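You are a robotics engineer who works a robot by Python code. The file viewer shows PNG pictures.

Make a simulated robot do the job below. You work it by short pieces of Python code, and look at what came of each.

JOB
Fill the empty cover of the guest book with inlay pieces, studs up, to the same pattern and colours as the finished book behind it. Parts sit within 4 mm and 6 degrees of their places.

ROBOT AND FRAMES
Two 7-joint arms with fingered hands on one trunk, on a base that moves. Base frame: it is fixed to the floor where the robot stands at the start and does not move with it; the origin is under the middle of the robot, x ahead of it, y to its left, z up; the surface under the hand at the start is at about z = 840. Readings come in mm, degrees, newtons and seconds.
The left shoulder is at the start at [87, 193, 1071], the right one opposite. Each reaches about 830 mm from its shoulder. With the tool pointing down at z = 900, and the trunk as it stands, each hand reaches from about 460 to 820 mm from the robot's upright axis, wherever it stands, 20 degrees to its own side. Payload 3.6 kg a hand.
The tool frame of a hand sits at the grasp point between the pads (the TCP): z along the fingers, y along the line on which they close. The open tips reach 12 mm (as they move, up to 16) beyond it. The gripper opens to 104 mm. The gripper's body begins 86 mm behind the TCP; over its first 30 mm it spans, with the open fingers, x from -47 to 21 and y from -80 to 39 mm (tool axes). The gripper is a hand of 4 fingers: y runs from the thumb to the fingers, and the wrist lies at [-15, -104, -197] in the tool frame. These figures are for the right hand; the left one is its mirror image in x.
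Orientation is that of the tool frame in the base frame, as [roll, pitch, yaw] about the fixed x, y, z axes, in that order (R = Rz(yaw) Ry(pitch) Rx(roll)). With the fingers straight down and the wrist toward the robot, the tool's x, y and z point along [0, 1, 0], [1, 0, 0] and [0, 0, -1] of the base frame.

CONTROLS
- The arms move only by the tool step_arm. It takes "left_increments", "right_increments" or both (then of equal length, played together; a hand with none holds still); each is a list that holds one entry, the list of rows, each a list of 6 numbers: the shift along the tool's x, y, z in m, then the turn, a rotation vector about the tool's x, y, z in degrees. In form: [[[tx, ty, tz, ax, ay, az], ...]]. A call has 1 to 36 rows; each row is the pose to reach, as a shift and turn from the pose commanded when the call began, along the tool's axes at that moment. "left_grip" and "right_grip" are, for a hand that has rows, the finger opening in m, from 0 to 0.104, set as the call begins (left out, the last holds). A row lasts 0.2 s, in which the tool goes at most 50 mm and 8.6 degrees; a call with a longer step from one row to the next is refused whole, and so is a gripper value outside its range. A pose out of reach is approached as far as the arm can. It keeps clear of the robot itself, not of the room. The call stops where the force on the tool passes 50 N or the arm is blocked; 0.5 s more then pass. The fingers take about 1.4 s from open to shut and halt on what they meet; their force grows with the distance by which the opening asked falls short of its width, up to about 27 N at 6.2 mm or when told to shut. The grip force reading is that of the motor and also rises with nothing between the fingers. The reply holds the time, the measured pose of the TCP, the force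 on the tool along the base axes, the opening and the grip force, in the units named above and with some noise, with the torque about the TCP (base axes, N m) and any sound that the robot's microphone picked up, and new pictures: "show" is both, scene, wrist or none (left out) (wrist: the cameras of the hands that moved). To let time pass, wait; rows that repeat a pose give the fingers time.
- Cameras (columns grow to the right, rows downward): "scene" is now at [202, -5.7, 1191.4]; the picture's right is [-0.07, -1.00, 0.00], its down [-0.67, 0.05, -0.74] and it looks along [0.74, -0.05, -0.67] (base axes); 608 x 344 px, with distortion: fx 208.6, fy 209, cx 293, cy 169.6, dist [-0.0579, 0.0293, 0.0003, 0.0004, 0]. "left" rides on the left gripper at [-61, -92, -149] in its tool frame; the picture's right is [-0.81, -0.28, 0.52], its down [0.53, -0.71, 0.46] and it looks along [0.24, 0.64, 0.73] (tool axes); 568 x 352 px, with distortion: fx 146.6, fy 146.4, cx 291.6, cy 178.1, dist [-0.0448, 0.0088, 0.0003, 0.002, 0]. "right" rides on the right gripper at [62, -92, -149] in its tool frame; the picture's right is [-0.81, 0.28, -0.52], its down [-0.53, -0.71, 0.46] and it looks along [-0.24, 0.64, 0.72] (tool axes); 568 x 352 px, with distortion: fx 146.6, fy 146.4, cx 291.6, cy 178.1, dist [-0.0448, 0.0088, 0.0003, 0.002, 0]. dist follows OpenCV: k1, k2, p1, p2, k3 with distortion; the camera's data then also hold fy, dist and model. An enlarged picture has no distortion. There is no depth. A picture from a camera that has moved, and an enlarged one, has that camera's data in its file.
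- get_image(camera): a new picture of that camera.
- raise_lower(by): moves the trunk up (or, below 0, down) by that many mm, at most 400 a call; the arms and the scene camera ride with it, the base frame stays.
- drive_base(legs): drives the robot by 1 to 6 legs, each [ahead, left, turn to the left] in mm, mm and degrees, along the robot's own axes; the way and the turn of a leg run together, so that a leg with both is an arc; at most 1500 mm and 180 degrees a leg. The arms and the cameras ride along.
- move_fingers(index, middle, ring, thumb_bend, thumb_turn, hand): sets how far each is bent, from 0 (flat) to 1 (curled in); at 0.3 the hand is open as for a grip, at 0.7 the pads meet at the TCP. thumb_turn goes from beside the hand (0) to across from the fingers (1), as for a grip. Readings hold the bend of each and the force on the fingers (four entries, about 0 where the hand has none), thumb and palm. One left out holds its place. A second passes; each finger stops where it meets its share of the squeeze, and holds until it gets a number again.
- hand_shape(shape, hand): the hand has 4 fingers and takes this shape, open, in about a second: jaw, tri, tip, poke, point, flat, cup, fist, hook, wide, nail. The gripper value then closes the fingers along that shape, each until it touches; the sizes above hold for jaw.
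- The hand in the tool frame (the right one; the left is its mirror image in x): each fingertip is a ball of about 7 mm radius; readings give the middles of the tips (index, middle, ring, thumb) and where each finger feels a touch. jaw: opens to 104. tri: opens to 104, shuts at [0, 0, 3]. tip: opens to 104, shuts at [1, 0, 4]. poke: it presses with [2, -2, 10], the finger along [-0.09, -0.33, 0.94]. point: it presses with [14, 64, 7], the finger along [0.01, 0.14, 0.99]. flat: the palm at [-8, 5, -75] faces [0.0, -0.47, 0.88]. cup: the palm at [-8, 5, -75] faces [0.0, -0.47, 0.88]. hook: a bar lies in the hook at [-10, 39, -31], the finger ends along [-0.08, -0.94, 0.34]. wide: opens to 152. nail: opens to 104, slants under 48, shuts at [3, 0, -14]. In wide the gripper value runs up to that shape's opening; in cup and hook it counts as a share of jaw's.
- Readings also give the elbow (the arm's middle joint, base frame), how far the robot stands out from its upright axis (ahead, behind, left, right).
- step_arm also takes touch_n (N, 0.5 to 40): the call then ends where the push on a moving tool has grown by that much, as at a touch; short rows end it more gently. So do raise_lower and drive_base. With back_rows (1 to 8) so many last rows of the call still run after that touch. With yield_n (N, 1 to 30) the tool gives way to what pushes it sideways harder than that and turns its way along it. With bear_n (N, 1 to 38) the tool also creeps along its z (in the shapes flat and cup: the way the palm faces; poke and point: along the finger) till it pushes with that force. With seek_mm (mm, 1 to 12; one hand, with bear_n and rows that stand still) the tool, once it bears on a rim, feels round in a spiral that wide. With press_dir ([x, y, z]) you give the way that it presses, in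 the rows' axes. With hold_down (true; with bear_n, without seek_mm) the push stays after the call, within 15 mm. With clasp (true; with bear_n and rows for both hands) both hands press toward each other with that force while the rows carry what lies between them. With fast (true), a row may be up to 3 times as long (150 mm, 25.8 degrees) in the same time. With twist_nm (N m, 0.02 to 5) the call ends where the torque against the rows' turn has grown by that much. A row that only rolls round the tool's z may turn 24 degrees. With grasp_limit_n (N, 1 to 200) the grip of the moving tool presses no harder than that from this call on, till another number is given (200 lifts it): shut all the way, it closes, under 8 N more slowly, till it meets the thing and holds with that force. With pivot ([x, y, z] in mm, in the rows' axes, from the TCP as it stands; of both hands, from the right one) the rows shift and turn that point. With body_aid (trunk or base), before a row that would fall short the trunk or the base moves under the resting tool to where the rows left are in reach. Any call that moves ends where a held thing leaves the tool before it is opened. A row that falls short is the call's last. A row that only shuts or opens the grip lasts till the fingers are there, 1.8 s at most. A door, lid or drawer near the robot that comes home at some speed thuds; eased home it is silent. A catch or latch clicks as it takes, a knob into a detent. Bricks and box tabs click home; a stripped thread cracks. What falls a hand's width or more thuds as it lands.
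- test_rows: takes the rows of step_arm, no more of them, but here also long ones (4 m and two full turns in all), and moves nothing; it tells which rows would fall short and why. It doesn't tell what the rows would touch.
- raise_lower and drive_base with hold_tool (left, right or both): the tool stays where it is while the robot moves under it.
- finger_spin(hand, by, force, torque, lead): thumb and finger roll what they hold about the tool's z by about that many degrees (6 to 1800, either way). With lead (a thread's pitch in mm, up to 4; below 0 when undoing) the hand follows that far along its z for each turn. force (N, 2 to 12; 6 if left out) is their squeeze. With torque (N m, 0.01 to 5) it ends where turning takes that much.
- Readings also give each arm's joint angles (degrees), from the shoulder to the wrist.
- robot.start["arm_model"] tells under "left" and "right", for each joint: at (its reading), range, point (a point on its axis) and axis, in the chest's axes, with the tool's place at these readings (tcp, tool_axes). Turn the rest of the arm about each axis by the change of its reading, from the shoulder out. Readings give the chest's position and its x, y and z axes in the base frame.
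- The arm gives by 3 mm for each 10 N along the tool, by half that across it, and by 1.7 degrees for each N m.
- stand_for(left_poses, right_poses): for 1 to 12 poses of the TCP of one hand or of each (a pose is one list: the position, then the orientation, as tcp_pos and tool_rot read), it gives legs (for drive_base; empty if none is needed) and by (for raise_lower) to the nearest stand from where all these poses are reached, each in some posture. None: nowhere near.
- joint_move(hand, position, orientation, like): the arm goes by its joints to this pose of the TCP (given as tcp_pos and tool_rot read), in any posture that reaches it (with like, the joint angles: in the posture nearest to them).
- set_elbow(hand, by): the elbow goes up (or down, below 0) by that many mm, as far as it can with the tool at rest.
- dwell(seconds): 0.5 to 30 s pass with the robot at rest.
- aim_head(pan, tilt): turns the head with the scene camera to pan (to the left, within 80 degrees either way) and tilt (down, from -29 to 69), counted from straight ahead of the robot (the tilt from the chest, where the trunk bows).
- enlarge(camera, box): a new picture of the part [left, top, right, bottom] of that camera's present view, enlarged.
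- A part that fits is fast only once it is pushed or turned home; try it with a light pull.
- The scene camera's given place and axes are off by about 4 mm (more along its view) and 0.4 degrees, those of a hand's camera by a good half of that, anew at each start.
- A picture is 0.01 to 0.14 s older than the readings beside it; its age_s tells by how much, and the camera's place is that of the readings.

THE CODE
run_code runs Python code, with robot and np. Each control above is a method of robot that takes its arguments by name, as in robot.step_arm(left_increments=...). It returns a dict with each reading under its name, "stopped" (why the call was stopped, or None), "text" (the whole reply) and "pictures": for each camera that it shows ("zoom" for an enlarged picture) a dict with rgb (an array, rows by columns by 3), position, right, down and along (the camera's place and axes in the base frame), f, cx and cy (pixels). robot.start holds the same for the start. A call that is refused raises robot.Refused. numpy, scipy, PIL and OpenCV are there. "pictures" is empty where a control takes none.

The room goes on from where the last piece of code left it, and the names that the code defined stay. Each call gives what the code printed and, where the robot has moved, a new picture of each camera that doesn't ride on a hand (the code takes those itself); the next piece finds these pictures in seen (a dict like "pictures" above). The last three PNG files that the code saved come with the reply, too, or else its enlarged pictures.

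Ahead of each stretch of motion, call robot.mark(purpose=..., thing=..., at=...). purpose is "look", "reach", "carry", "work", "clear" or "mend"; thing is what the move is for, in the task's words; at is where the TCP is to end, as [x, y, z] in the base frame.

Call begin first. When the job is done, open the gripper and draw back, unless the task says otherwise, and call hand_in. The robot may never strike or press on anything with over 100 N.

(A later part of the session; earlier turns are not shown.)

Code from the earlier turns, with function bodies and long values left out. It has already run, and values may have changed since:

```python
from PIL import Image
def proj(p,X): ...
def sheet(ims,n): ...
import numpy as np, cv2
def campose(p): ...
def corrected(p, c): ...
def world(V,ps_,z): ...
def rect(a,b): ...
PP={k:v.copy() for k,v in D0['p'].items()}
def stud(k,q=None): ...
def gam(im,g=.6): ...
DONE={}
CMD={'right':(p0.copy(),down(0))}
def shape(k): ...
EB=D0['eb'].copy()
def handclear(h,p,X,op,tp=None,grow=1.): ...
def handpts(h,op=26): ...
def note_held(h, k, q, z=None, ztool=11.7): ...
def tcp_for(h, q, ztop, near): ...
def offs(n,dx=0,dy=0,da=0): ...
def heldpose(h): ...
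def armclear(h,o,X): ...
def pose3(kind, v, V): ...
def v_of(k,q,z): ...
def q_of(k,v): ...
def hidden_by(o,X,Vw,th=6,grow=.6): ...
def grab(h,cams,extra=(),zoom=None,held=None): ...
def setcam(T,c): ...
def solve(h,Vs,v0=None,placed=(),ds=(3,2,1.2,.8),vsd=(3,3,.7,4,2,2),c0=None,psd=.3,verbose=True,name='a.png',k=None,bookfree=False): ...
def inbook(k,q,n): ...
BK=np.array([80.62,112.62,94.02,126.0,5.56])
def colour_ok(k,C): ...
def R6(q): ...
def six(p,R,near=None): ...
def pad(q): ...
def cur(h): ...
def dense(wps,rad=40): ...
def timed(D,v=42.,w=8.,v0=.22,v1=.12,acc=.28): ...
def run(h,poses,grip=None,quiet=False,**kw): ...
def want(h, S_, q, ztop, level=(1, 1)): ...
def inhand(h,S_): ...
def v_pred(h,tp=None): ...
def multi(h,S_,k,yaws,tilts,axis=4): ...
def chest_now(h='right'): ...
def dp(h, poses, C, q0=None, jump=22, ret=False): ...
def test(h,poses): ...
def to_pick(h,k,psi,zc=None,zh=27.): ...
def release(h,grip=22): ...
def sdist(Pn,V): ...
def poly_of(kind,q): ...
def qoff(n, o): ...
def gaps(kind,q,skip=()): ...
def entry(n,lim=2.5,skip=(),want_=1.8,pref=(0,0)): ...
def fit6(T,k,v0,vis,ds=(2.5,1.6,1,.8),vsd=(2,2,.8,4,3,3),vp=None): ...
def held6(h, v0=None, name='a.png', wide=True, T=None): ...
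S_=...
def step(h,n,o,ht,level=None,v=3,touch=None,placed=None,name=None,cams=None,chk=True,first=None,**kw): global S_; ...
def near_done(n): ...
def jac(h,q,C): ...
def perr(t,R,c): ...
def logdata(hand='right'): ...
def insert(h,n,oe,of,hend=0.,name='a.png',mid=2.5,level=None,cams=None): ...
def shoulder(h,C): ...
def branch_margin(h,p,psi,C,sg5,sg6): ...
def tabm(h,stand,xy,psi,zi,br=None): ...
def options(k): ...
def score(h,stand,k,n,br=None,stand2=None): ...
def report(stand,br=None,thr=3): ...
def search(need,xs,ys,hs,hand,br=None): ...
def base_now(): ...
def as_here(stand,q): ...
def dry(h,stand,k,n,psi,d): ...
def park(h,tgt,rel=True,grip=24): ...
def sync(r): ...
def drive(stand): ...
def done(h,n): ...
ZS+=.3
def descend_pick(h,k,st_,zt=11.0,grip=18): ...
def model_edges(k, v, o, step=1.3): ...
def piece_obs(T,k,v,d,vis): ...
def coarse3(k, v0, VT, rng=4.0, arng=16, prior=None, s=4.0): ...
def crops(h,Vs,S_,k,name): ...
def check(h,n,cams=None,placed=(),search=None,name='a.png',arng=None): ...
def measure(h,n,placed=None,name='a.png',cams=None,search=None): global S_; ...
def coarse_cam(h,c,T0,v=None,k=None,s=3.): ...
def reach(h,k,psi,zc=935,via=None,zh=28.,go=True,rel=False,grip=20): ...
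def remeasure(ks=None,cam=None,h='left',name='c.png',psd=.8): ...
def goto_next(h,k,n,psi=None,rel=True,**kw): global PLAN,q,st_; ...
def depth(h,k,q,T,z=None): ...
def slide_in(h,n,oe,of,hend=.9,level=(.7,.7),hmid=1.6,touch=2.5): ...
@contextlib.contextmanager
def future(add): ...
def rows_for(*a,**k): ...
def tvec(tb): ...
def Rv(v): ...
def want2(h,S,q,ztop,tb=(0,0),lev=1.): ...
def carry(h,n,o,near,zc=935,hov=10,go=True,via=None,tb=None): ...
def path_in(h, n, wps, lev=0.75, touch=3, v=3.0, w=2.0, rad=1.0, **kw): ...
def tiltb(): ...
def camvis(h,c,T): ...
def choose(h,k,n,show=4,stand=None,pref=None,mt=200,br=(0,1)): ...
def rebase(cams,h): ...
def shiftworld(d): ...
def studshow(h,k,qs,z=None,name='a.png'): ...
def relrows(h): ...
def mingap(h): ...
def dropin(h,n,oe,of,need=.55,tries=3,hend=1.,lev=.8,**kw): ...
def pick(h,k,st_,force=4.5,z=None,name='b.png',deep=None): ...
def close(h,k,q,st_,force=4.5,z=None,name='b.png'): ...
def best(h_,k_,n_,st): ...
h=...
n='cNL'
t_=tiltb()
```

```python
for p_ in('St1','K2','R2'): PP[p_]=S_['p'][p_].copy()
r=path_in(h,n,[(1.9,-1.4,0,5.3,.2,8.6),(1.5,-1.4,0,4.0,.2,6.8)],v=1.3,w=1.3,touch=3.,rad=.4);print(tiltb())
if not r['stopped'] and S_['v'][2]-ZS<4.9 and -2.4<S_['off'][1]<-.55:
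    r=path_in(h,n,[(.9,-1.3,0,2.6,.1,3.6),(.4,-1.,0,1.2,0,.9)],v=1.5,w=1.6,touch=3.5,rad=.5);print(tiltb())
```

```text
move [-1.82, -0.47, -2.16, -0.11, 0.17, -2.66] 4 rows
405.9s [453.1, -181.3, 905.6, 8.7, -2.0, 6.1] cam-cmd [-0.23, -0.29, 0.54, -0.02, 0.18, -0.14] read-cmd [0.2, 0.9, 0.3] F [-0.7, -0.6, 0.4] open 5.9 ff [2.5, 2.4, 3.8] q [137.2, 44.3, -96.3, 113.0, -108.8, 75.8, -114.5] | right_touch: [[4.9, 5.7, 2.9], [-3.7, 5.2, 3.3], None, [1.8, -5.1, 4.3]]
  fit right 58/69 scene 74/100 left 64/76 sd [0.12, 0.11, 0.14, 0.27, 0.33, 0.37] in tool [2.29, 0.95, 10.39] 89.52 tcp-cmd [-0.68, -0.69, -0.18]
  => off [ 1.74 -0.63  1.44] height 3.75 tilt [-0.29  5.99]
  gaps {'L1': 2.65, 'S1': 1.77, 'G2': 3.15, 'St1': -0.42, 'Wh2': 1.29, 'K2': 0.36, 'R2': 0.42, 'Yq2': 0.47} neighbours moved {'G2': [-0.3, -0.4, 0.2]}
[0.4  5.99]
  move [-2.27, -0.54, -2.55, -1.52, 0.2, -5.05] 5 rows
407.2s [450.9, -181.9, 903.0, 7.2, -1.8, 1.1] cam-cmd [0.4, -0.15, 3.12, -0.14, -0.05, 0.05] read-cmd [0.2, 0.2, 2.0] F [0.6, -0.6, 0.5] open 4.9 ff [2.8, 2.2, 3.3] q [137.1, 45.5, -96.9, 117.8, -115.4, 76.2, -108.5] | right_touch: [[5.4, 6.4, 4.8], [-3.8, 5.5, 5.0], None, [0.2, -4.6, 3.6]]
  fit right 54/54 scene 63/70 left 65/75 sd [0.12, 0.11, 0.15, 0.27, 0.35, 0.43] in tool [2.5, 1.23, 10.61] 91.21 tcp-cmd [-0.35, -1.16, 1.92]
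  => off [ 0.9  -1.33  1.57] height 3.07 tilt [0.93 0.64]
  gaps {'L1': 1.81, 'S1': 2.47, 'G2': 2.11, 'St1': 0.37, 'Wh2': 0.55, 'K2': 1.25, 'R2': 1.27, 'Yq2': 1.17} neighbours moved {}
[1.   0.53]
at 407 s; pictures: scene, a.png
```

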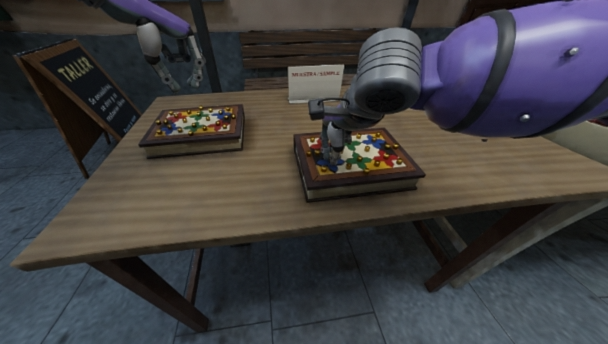

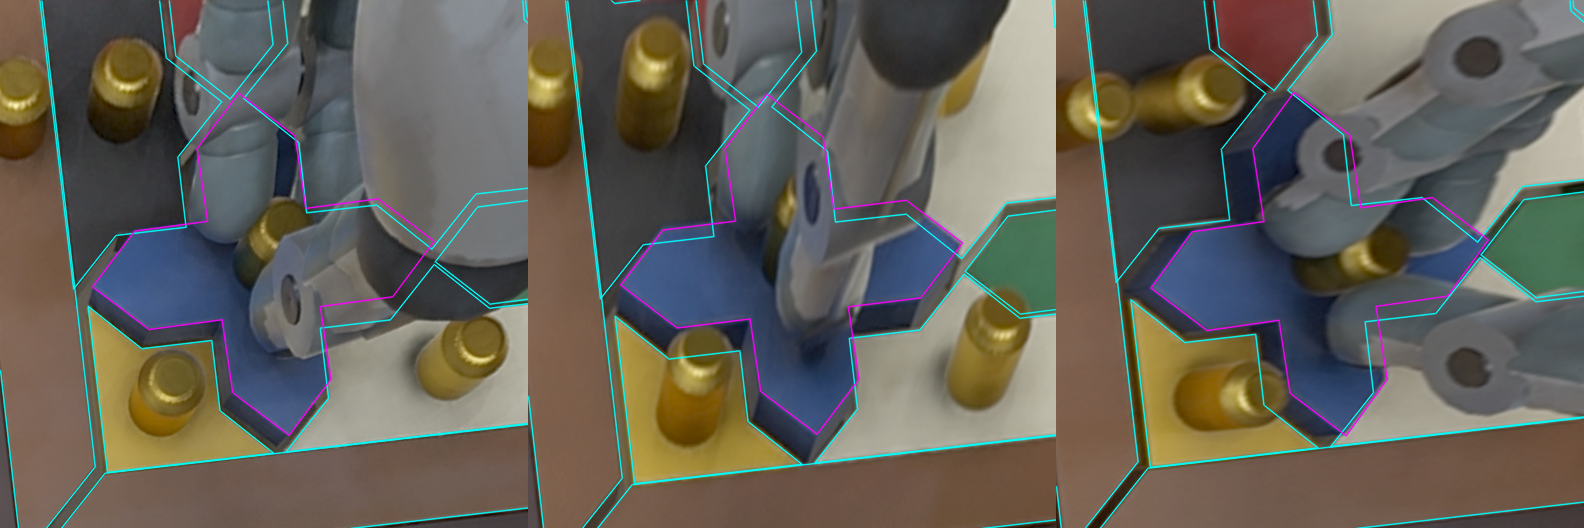

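```python
r=path_in(h,n,[(.3,-.7,0,1.0)],lev=0,v=1.6,w=1.5,touch=3.);print(tiltb())
if S_['v'][2]-ZS<2.2:
    done(h,n);r=park(h,[470,-360,1040,15],grip=16)
    S=remeasure(h='right',cam=['scene','left','right'],psd=1.0)
```

```text
move [-0.73, 0.58, -2.07, -1.57, 0.01, 0.07] 3 rows
408.2s [450.1, -181.3, 901.0, 5.6, -1.8, 1.2] cam-cmd [-1.62, -1.61, 2.81, 0.13, 0.02, 0.09] read-cmd [-1.2, 0.1, 1.6] F [0.0, -0.2, 0.3] open 4.9 ff [2.8, 2.3, 3.2] q [139.2, 45.2, -98.9, 118.4, -115.0, 76.2, -106.2] | right_touch: [[5.4, 5.9, 4.0], [-4.1, 4.5, 4.8], None, [0.6, -4.6, 3.1]]
  fit right 49/51 scene 51/66 left 61/66 sd [0.13, 0.12, 0.15, 0.26, 0.33, 0.4] in tool [2.29, 1.42, 10.78] 91.34 tcp-cmd [-1.43, -1.99, 1.28]
  => off [-0.68 -1.6   0.37] height 0.19 tilt [0.51 0.21]
  gaps {'L1': 0.22, 'S1': 2.73, 'G2': 0.78, 'St1': 0.9, 'Wh2': 0.69, 'K2': 2.58, 'R2': 3.08, 'Yq2': 0.45} neighbours moved {}
[0.53 0.15]
13 every row is in reach [('B2', 9.0, np.float64(0.0)), ('K2', 9.4, np.float64(0.0)), ('Yq2', 9.7, np.float64(0.0))]
412.1s [470.0, -360.0, 1040.0, 15.0, 0.0, 0.0] cam-cmd [-0.43, 0.75, 3.39, 0.01, -0.16, -0.1] read-cmd [-0.4, 0.2, 1.1] F [-0.4, 0.4, 0.3] open 15.2 ff [0.1, 0.0, 0.0] q [147.4, 66.8, -86.4, 101.6, -90.8, 78.2, -156.1]
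  placed: far [0.4, -0.5, -0.1]; right [0.1, -0.7, 0.1]; near [-0.2, -0.7, 0.0]; qFR [1.0, -1.0, -0.1]; qNR [-0.6, -1.1, 0.1]; cFR [1.4, -1.0, 0.1]; hFR [1.0, -1.6, 0.0]; hNR [-0.7, -1.4, -0.0]; hR [1.9, -0.8, 0.2]; left [0.5, 0.5, -0.1]; cNR [-0.8, -1.0, -1.0] moved [0.1, -0.4, -0.1]; sR [-0.2, -1.6, 0.1]; cFM [1.1, -1.4, 0.0] moved [1.1, 0.3, 2.0]; cNM [-1.1, -1.4, 0.0] moved [-1.0, 0.1, -0.2]; hFL [1.1, -2.1, 0.0]; sL [1.5, -2.0, -0.3]; qFL [1.1, 0.9, 0.0]; hNL [-0.7, -2.0, 0.0]; hL [1.5, 1.2, -0.0] fit 144/251; cFL [1.3, 0.4, -0.1]; qNL [-0.7, -1.0, 0.0]; cNL [-0.8, -1.1, -0.1] moved [-0.1, 0.5, -0.5]
at 412 s; pictures: scene, a.png, c.png
```

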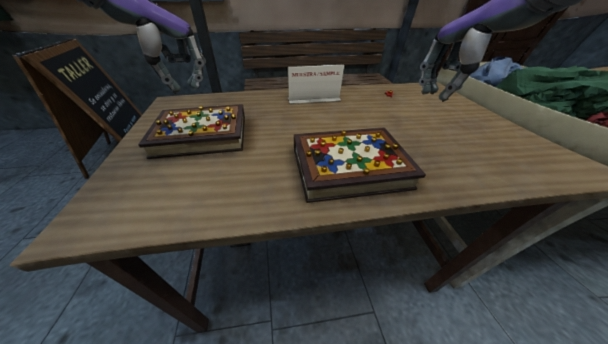

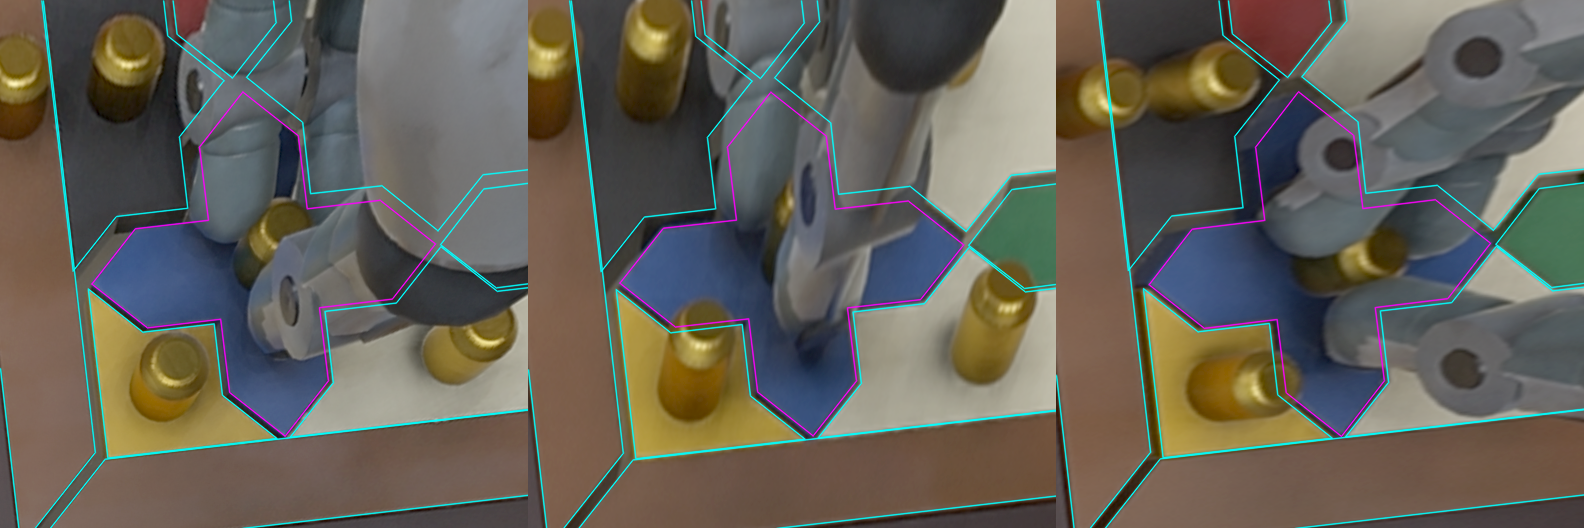

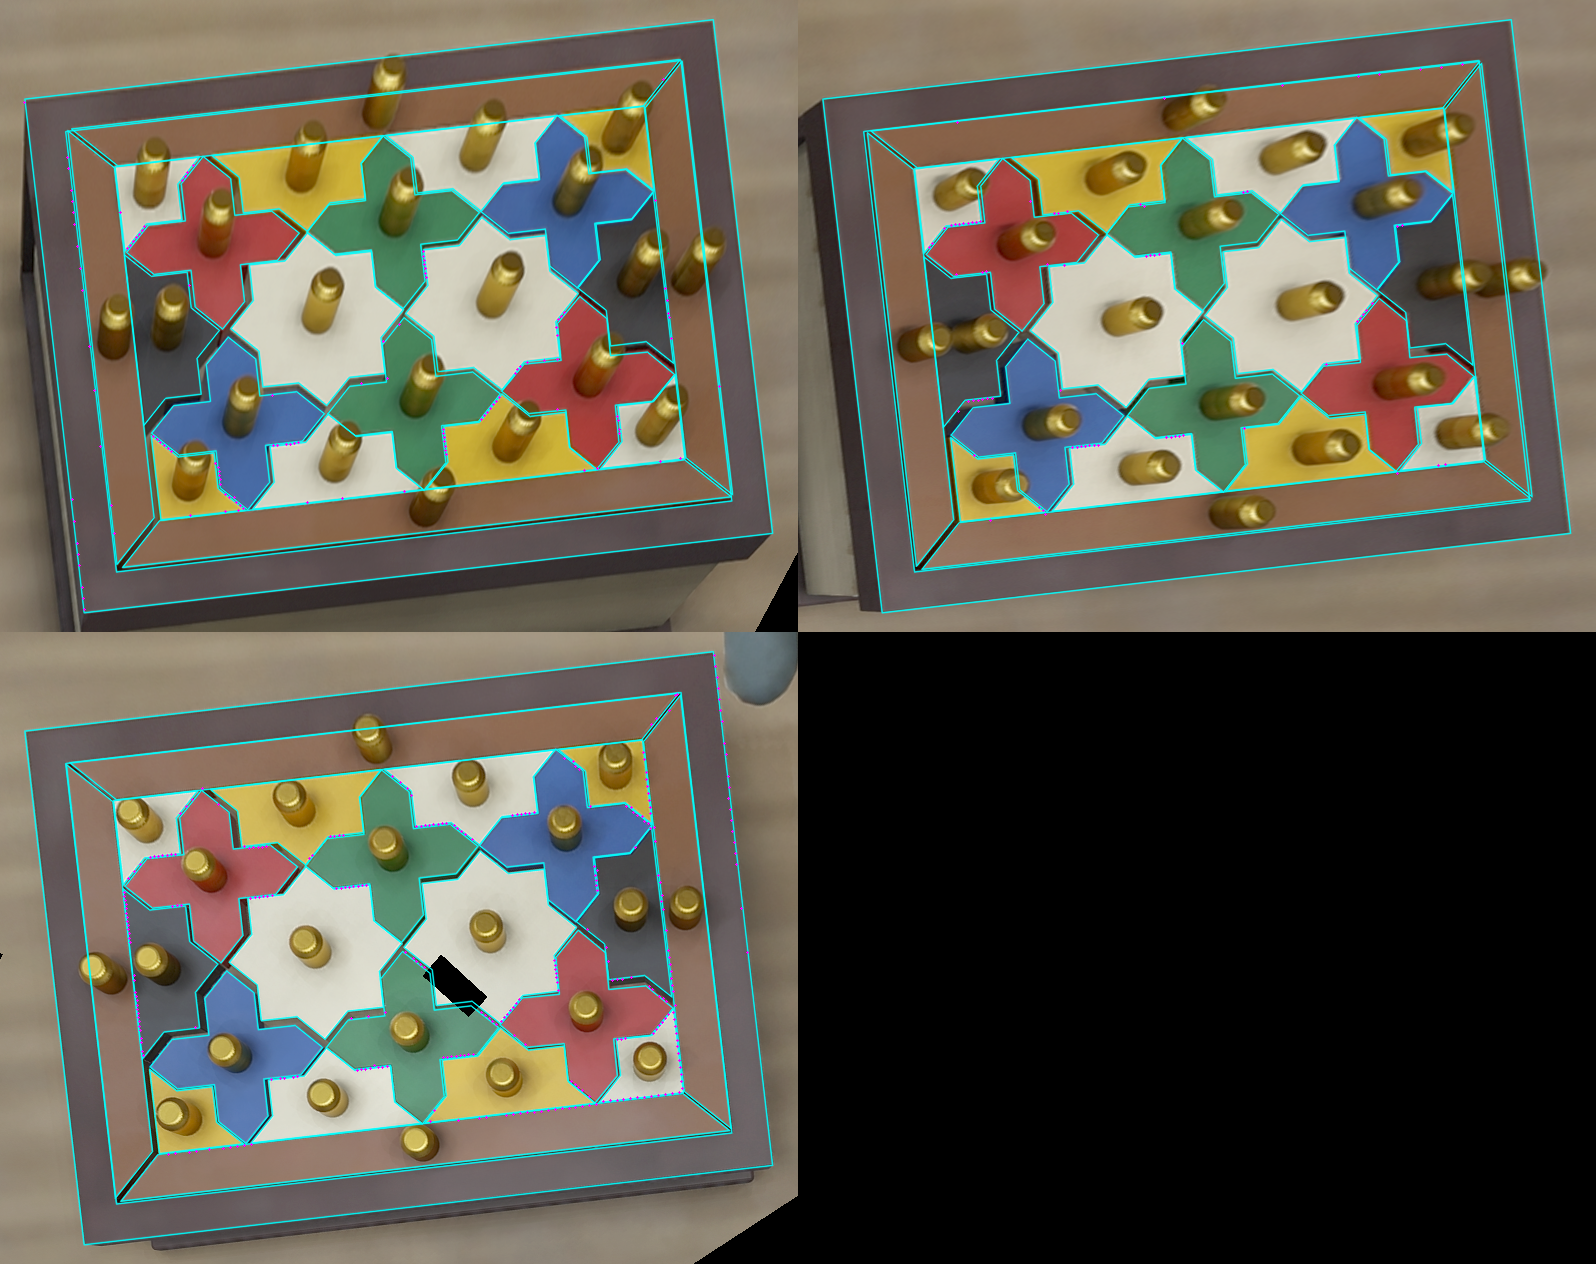

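```python
offs_={DONE[k_]:inbook(k_,PP[k_],DONE[k_]) for k_ in DONE}
print(len(DONE),'max offset %.2f mm'%max(np.hypot(*o[:2]) for o in offs_.values()),'max turn %.2f deg'%max(abs(o[2]) for o in offs_.values()))
th=np.linspace(0,2*np.pi,40);ims=[]
for c in('scene','left'):
    p=robot.get_image(camera=c)['pictures'][c];X=world(rect(*BK[2:4]),EB[:3],EB[3]);uv=proj(p,X);cx,cy=(uv.min(0)+uv.max(0))/2;w=max(np.ptp(uv[:,0])/2,np.ptp(uv[:,1])/2*1.7)*.98
    z=robot.enlarge(camera=c,box=[int(cx-w),int(cy-w/1.7),int(cx+w),int(cy+w/1.7)])['pictures']['zoom'];t=corrected(z,S['c'][c]) if False else None
    o0,M0=campose(p);o1,M1=campose(corrected(p,S['c'][c]));im=cv2.resize(gam(z['rgb'],.7),None,fx=2.4,fy=2.4,interpolation=cv2.INTER_CUBIC)
    for k_ in DONE:
        s=stud(k_);Y=np.c_[s[0]+6*np.cos(th),s[1]+6*np.sin(th),np.full(40,ZS+9)];Y=o0+((Y-o1)@M1)@M0.T
        cv2.polylines(im,[np.round(((proj(z,Y)+.5)*2.4-.5)*16).astype(np.int32)],True,(0,255,255),1,cv2.LINE_AA,4)
    ims.append(im)
Image.fromarray(ims[0]).save('a.png');Image.fromarray(ims[1]).save('b.png')
p=robot.get_image(camera='scene')['pictures']['scene'];ims=[]
for X in([644.4,169.7,891],[EB[0],EB[1],891],[880,-300,880],[810,174,860]):
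    uv=proj(p,np.array([X],float))[0];z=robot.enlarge(camera='scene',box=[int(uv[0]-70),int(uv[1]-40),int(uv[0]+70),int(uv[1]+40)])['pictures']['zoom']['rgb'];ims.append(cv2.resize(gam(z,.75),(790,448)))
Image.fromarray(sheet(ims,2)).save('c.png')
```

```text
22 max offset 2.48 mm max turn 1.02 deg
at 412 s; pictures: a.png, b.png, c.png
```

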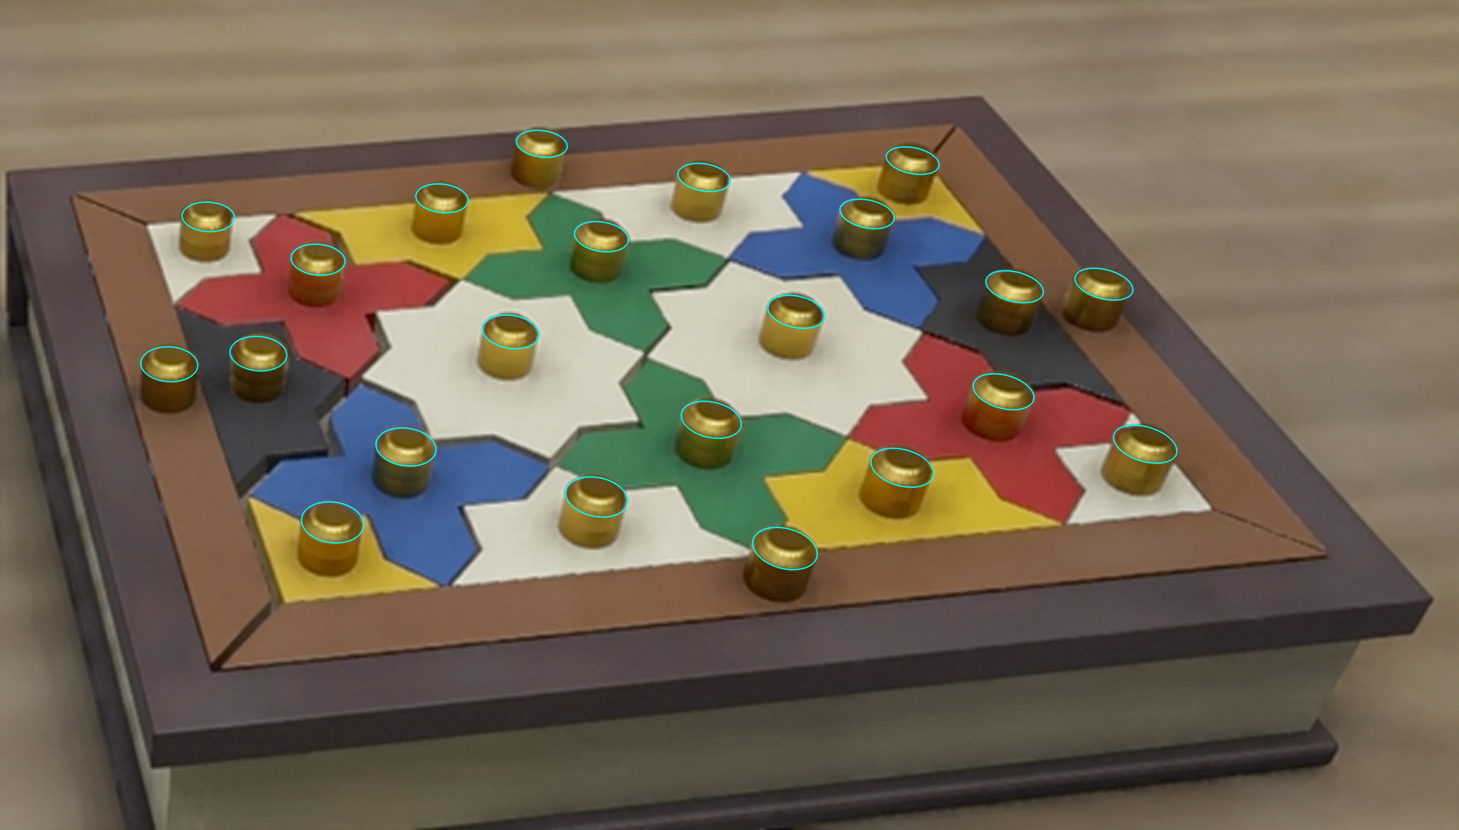

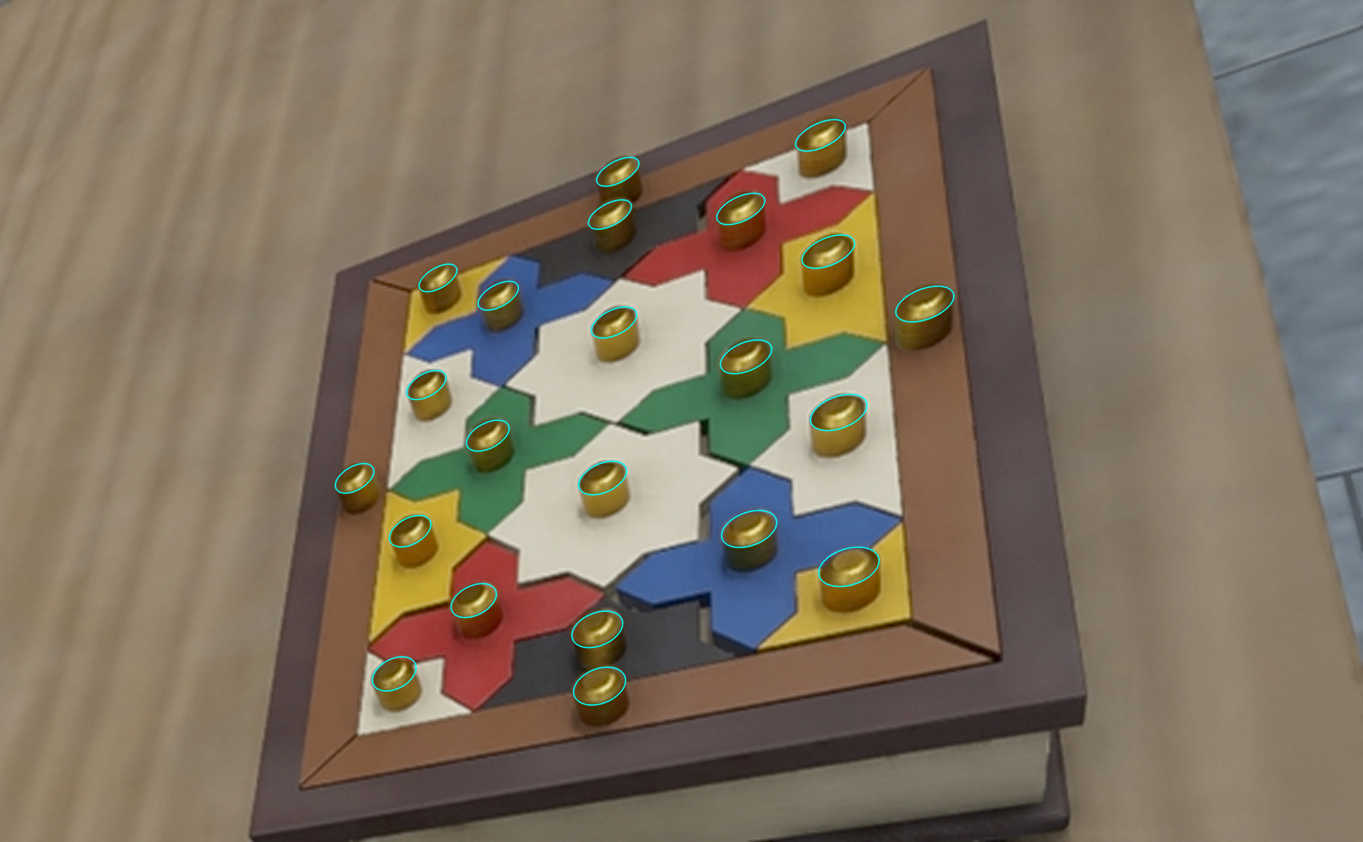

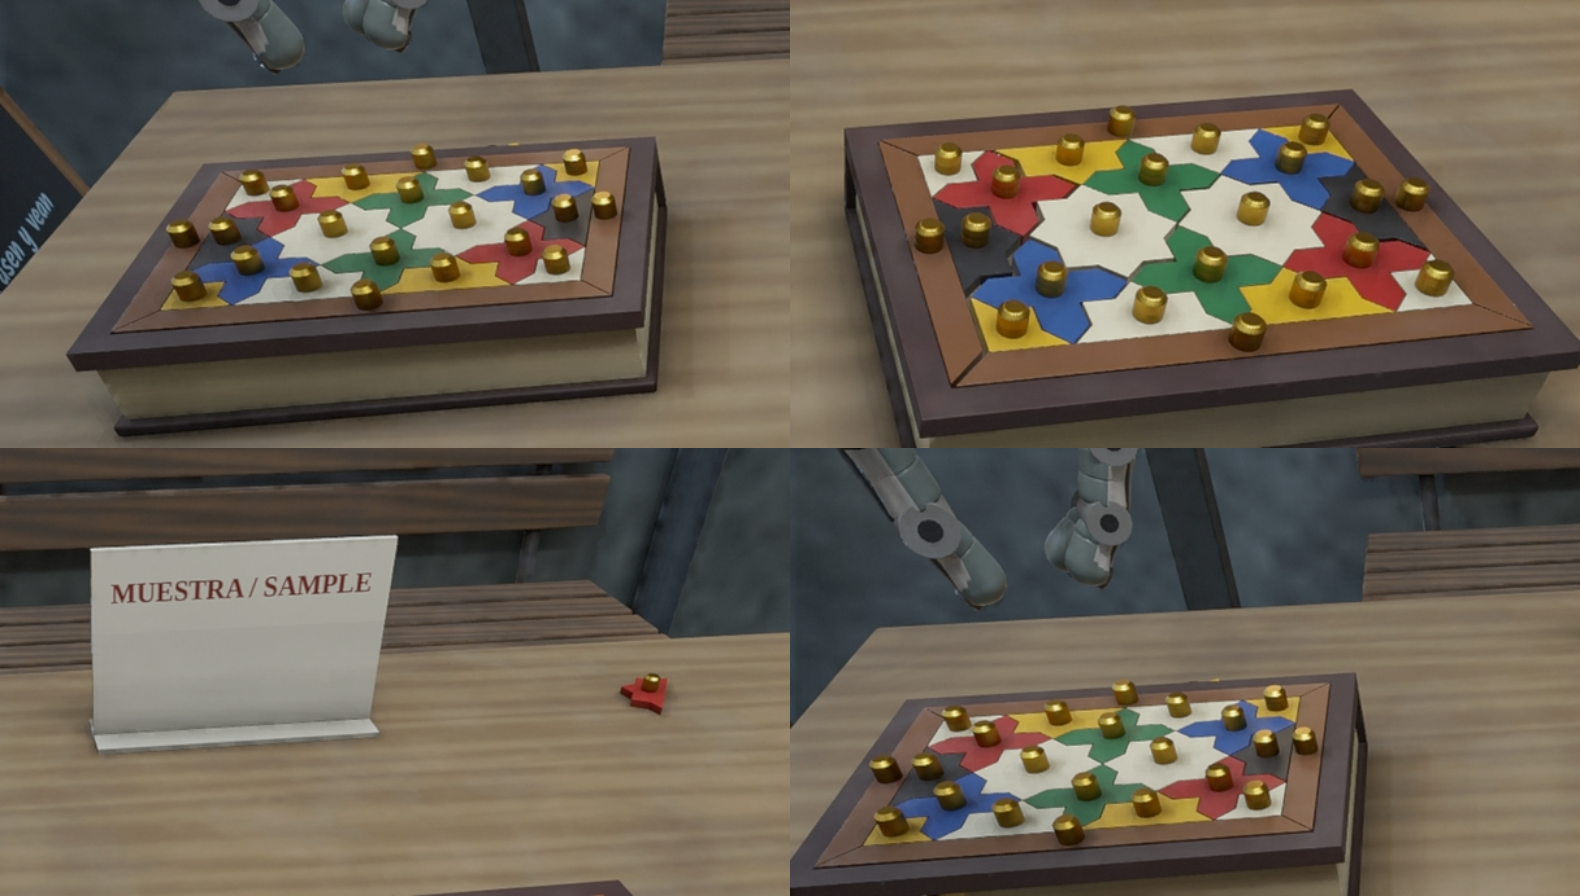

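```python
inc={}
for h_,d in(('left',[-45,45,25]),('right',[-35,-45,30])):
    c=cur(h_);P=[c+np.r_[np.array(d)*s,0,0,0] for s in(.1,.35,.65,.9,1.)];print(test(h_,P));inc[h_]=rows_for(*CMD[h_],[pad(p) for p in P])
f=lambda R:[np.array(R).reshape(-1,6).tolist()]
robot.mark(purpose='clear',thing='guest book',at=[float(v) for v in cur('right')[:3]+[-35,-45,30]])
r=robot.step_arm(left_increments=f(inc['left']),right_increments=f(inc['right']),left_grip=.07,right_grip=.07)
print(r['stopped'],r['left_tcp_pos'],r['right_tcp_pos'],r['left_opening'],r['right_opening'])
p=robot.get_image(camera='scene')['pictures']['scene'];uv=proj(p,np.array([[EB[0],EB[1],891]],float))[0];z=robot.enlarge(camera='scene',box=[int(uv[0]-75),int(uv[1]-42),int(uv[0]+75),int(uv[1]+42)])
```

```text
every row is in reach
every row is in reach
None [456.1, 144.3, 1069.9] [433.9, -407.3, 1069.8] 70.5 72.9
at 414 s; pictures: scene, 2709_zoom.png
```

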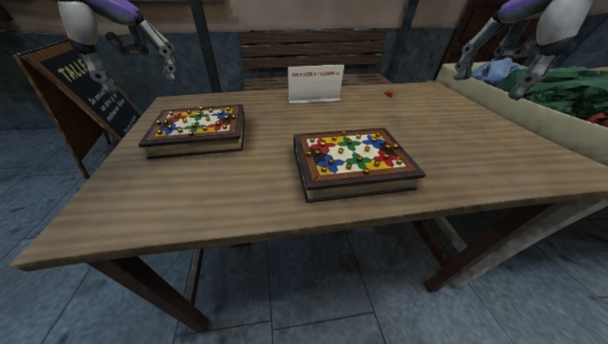

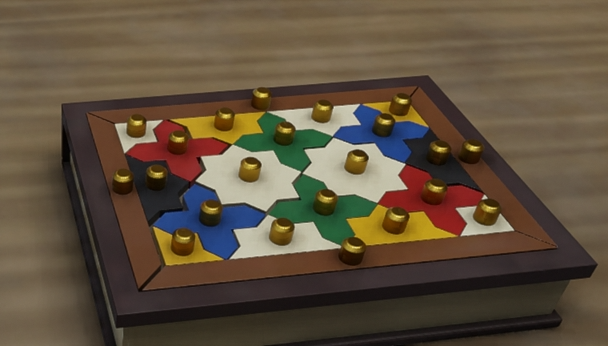

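Request:
hand_in()

```text
Handed in.
```

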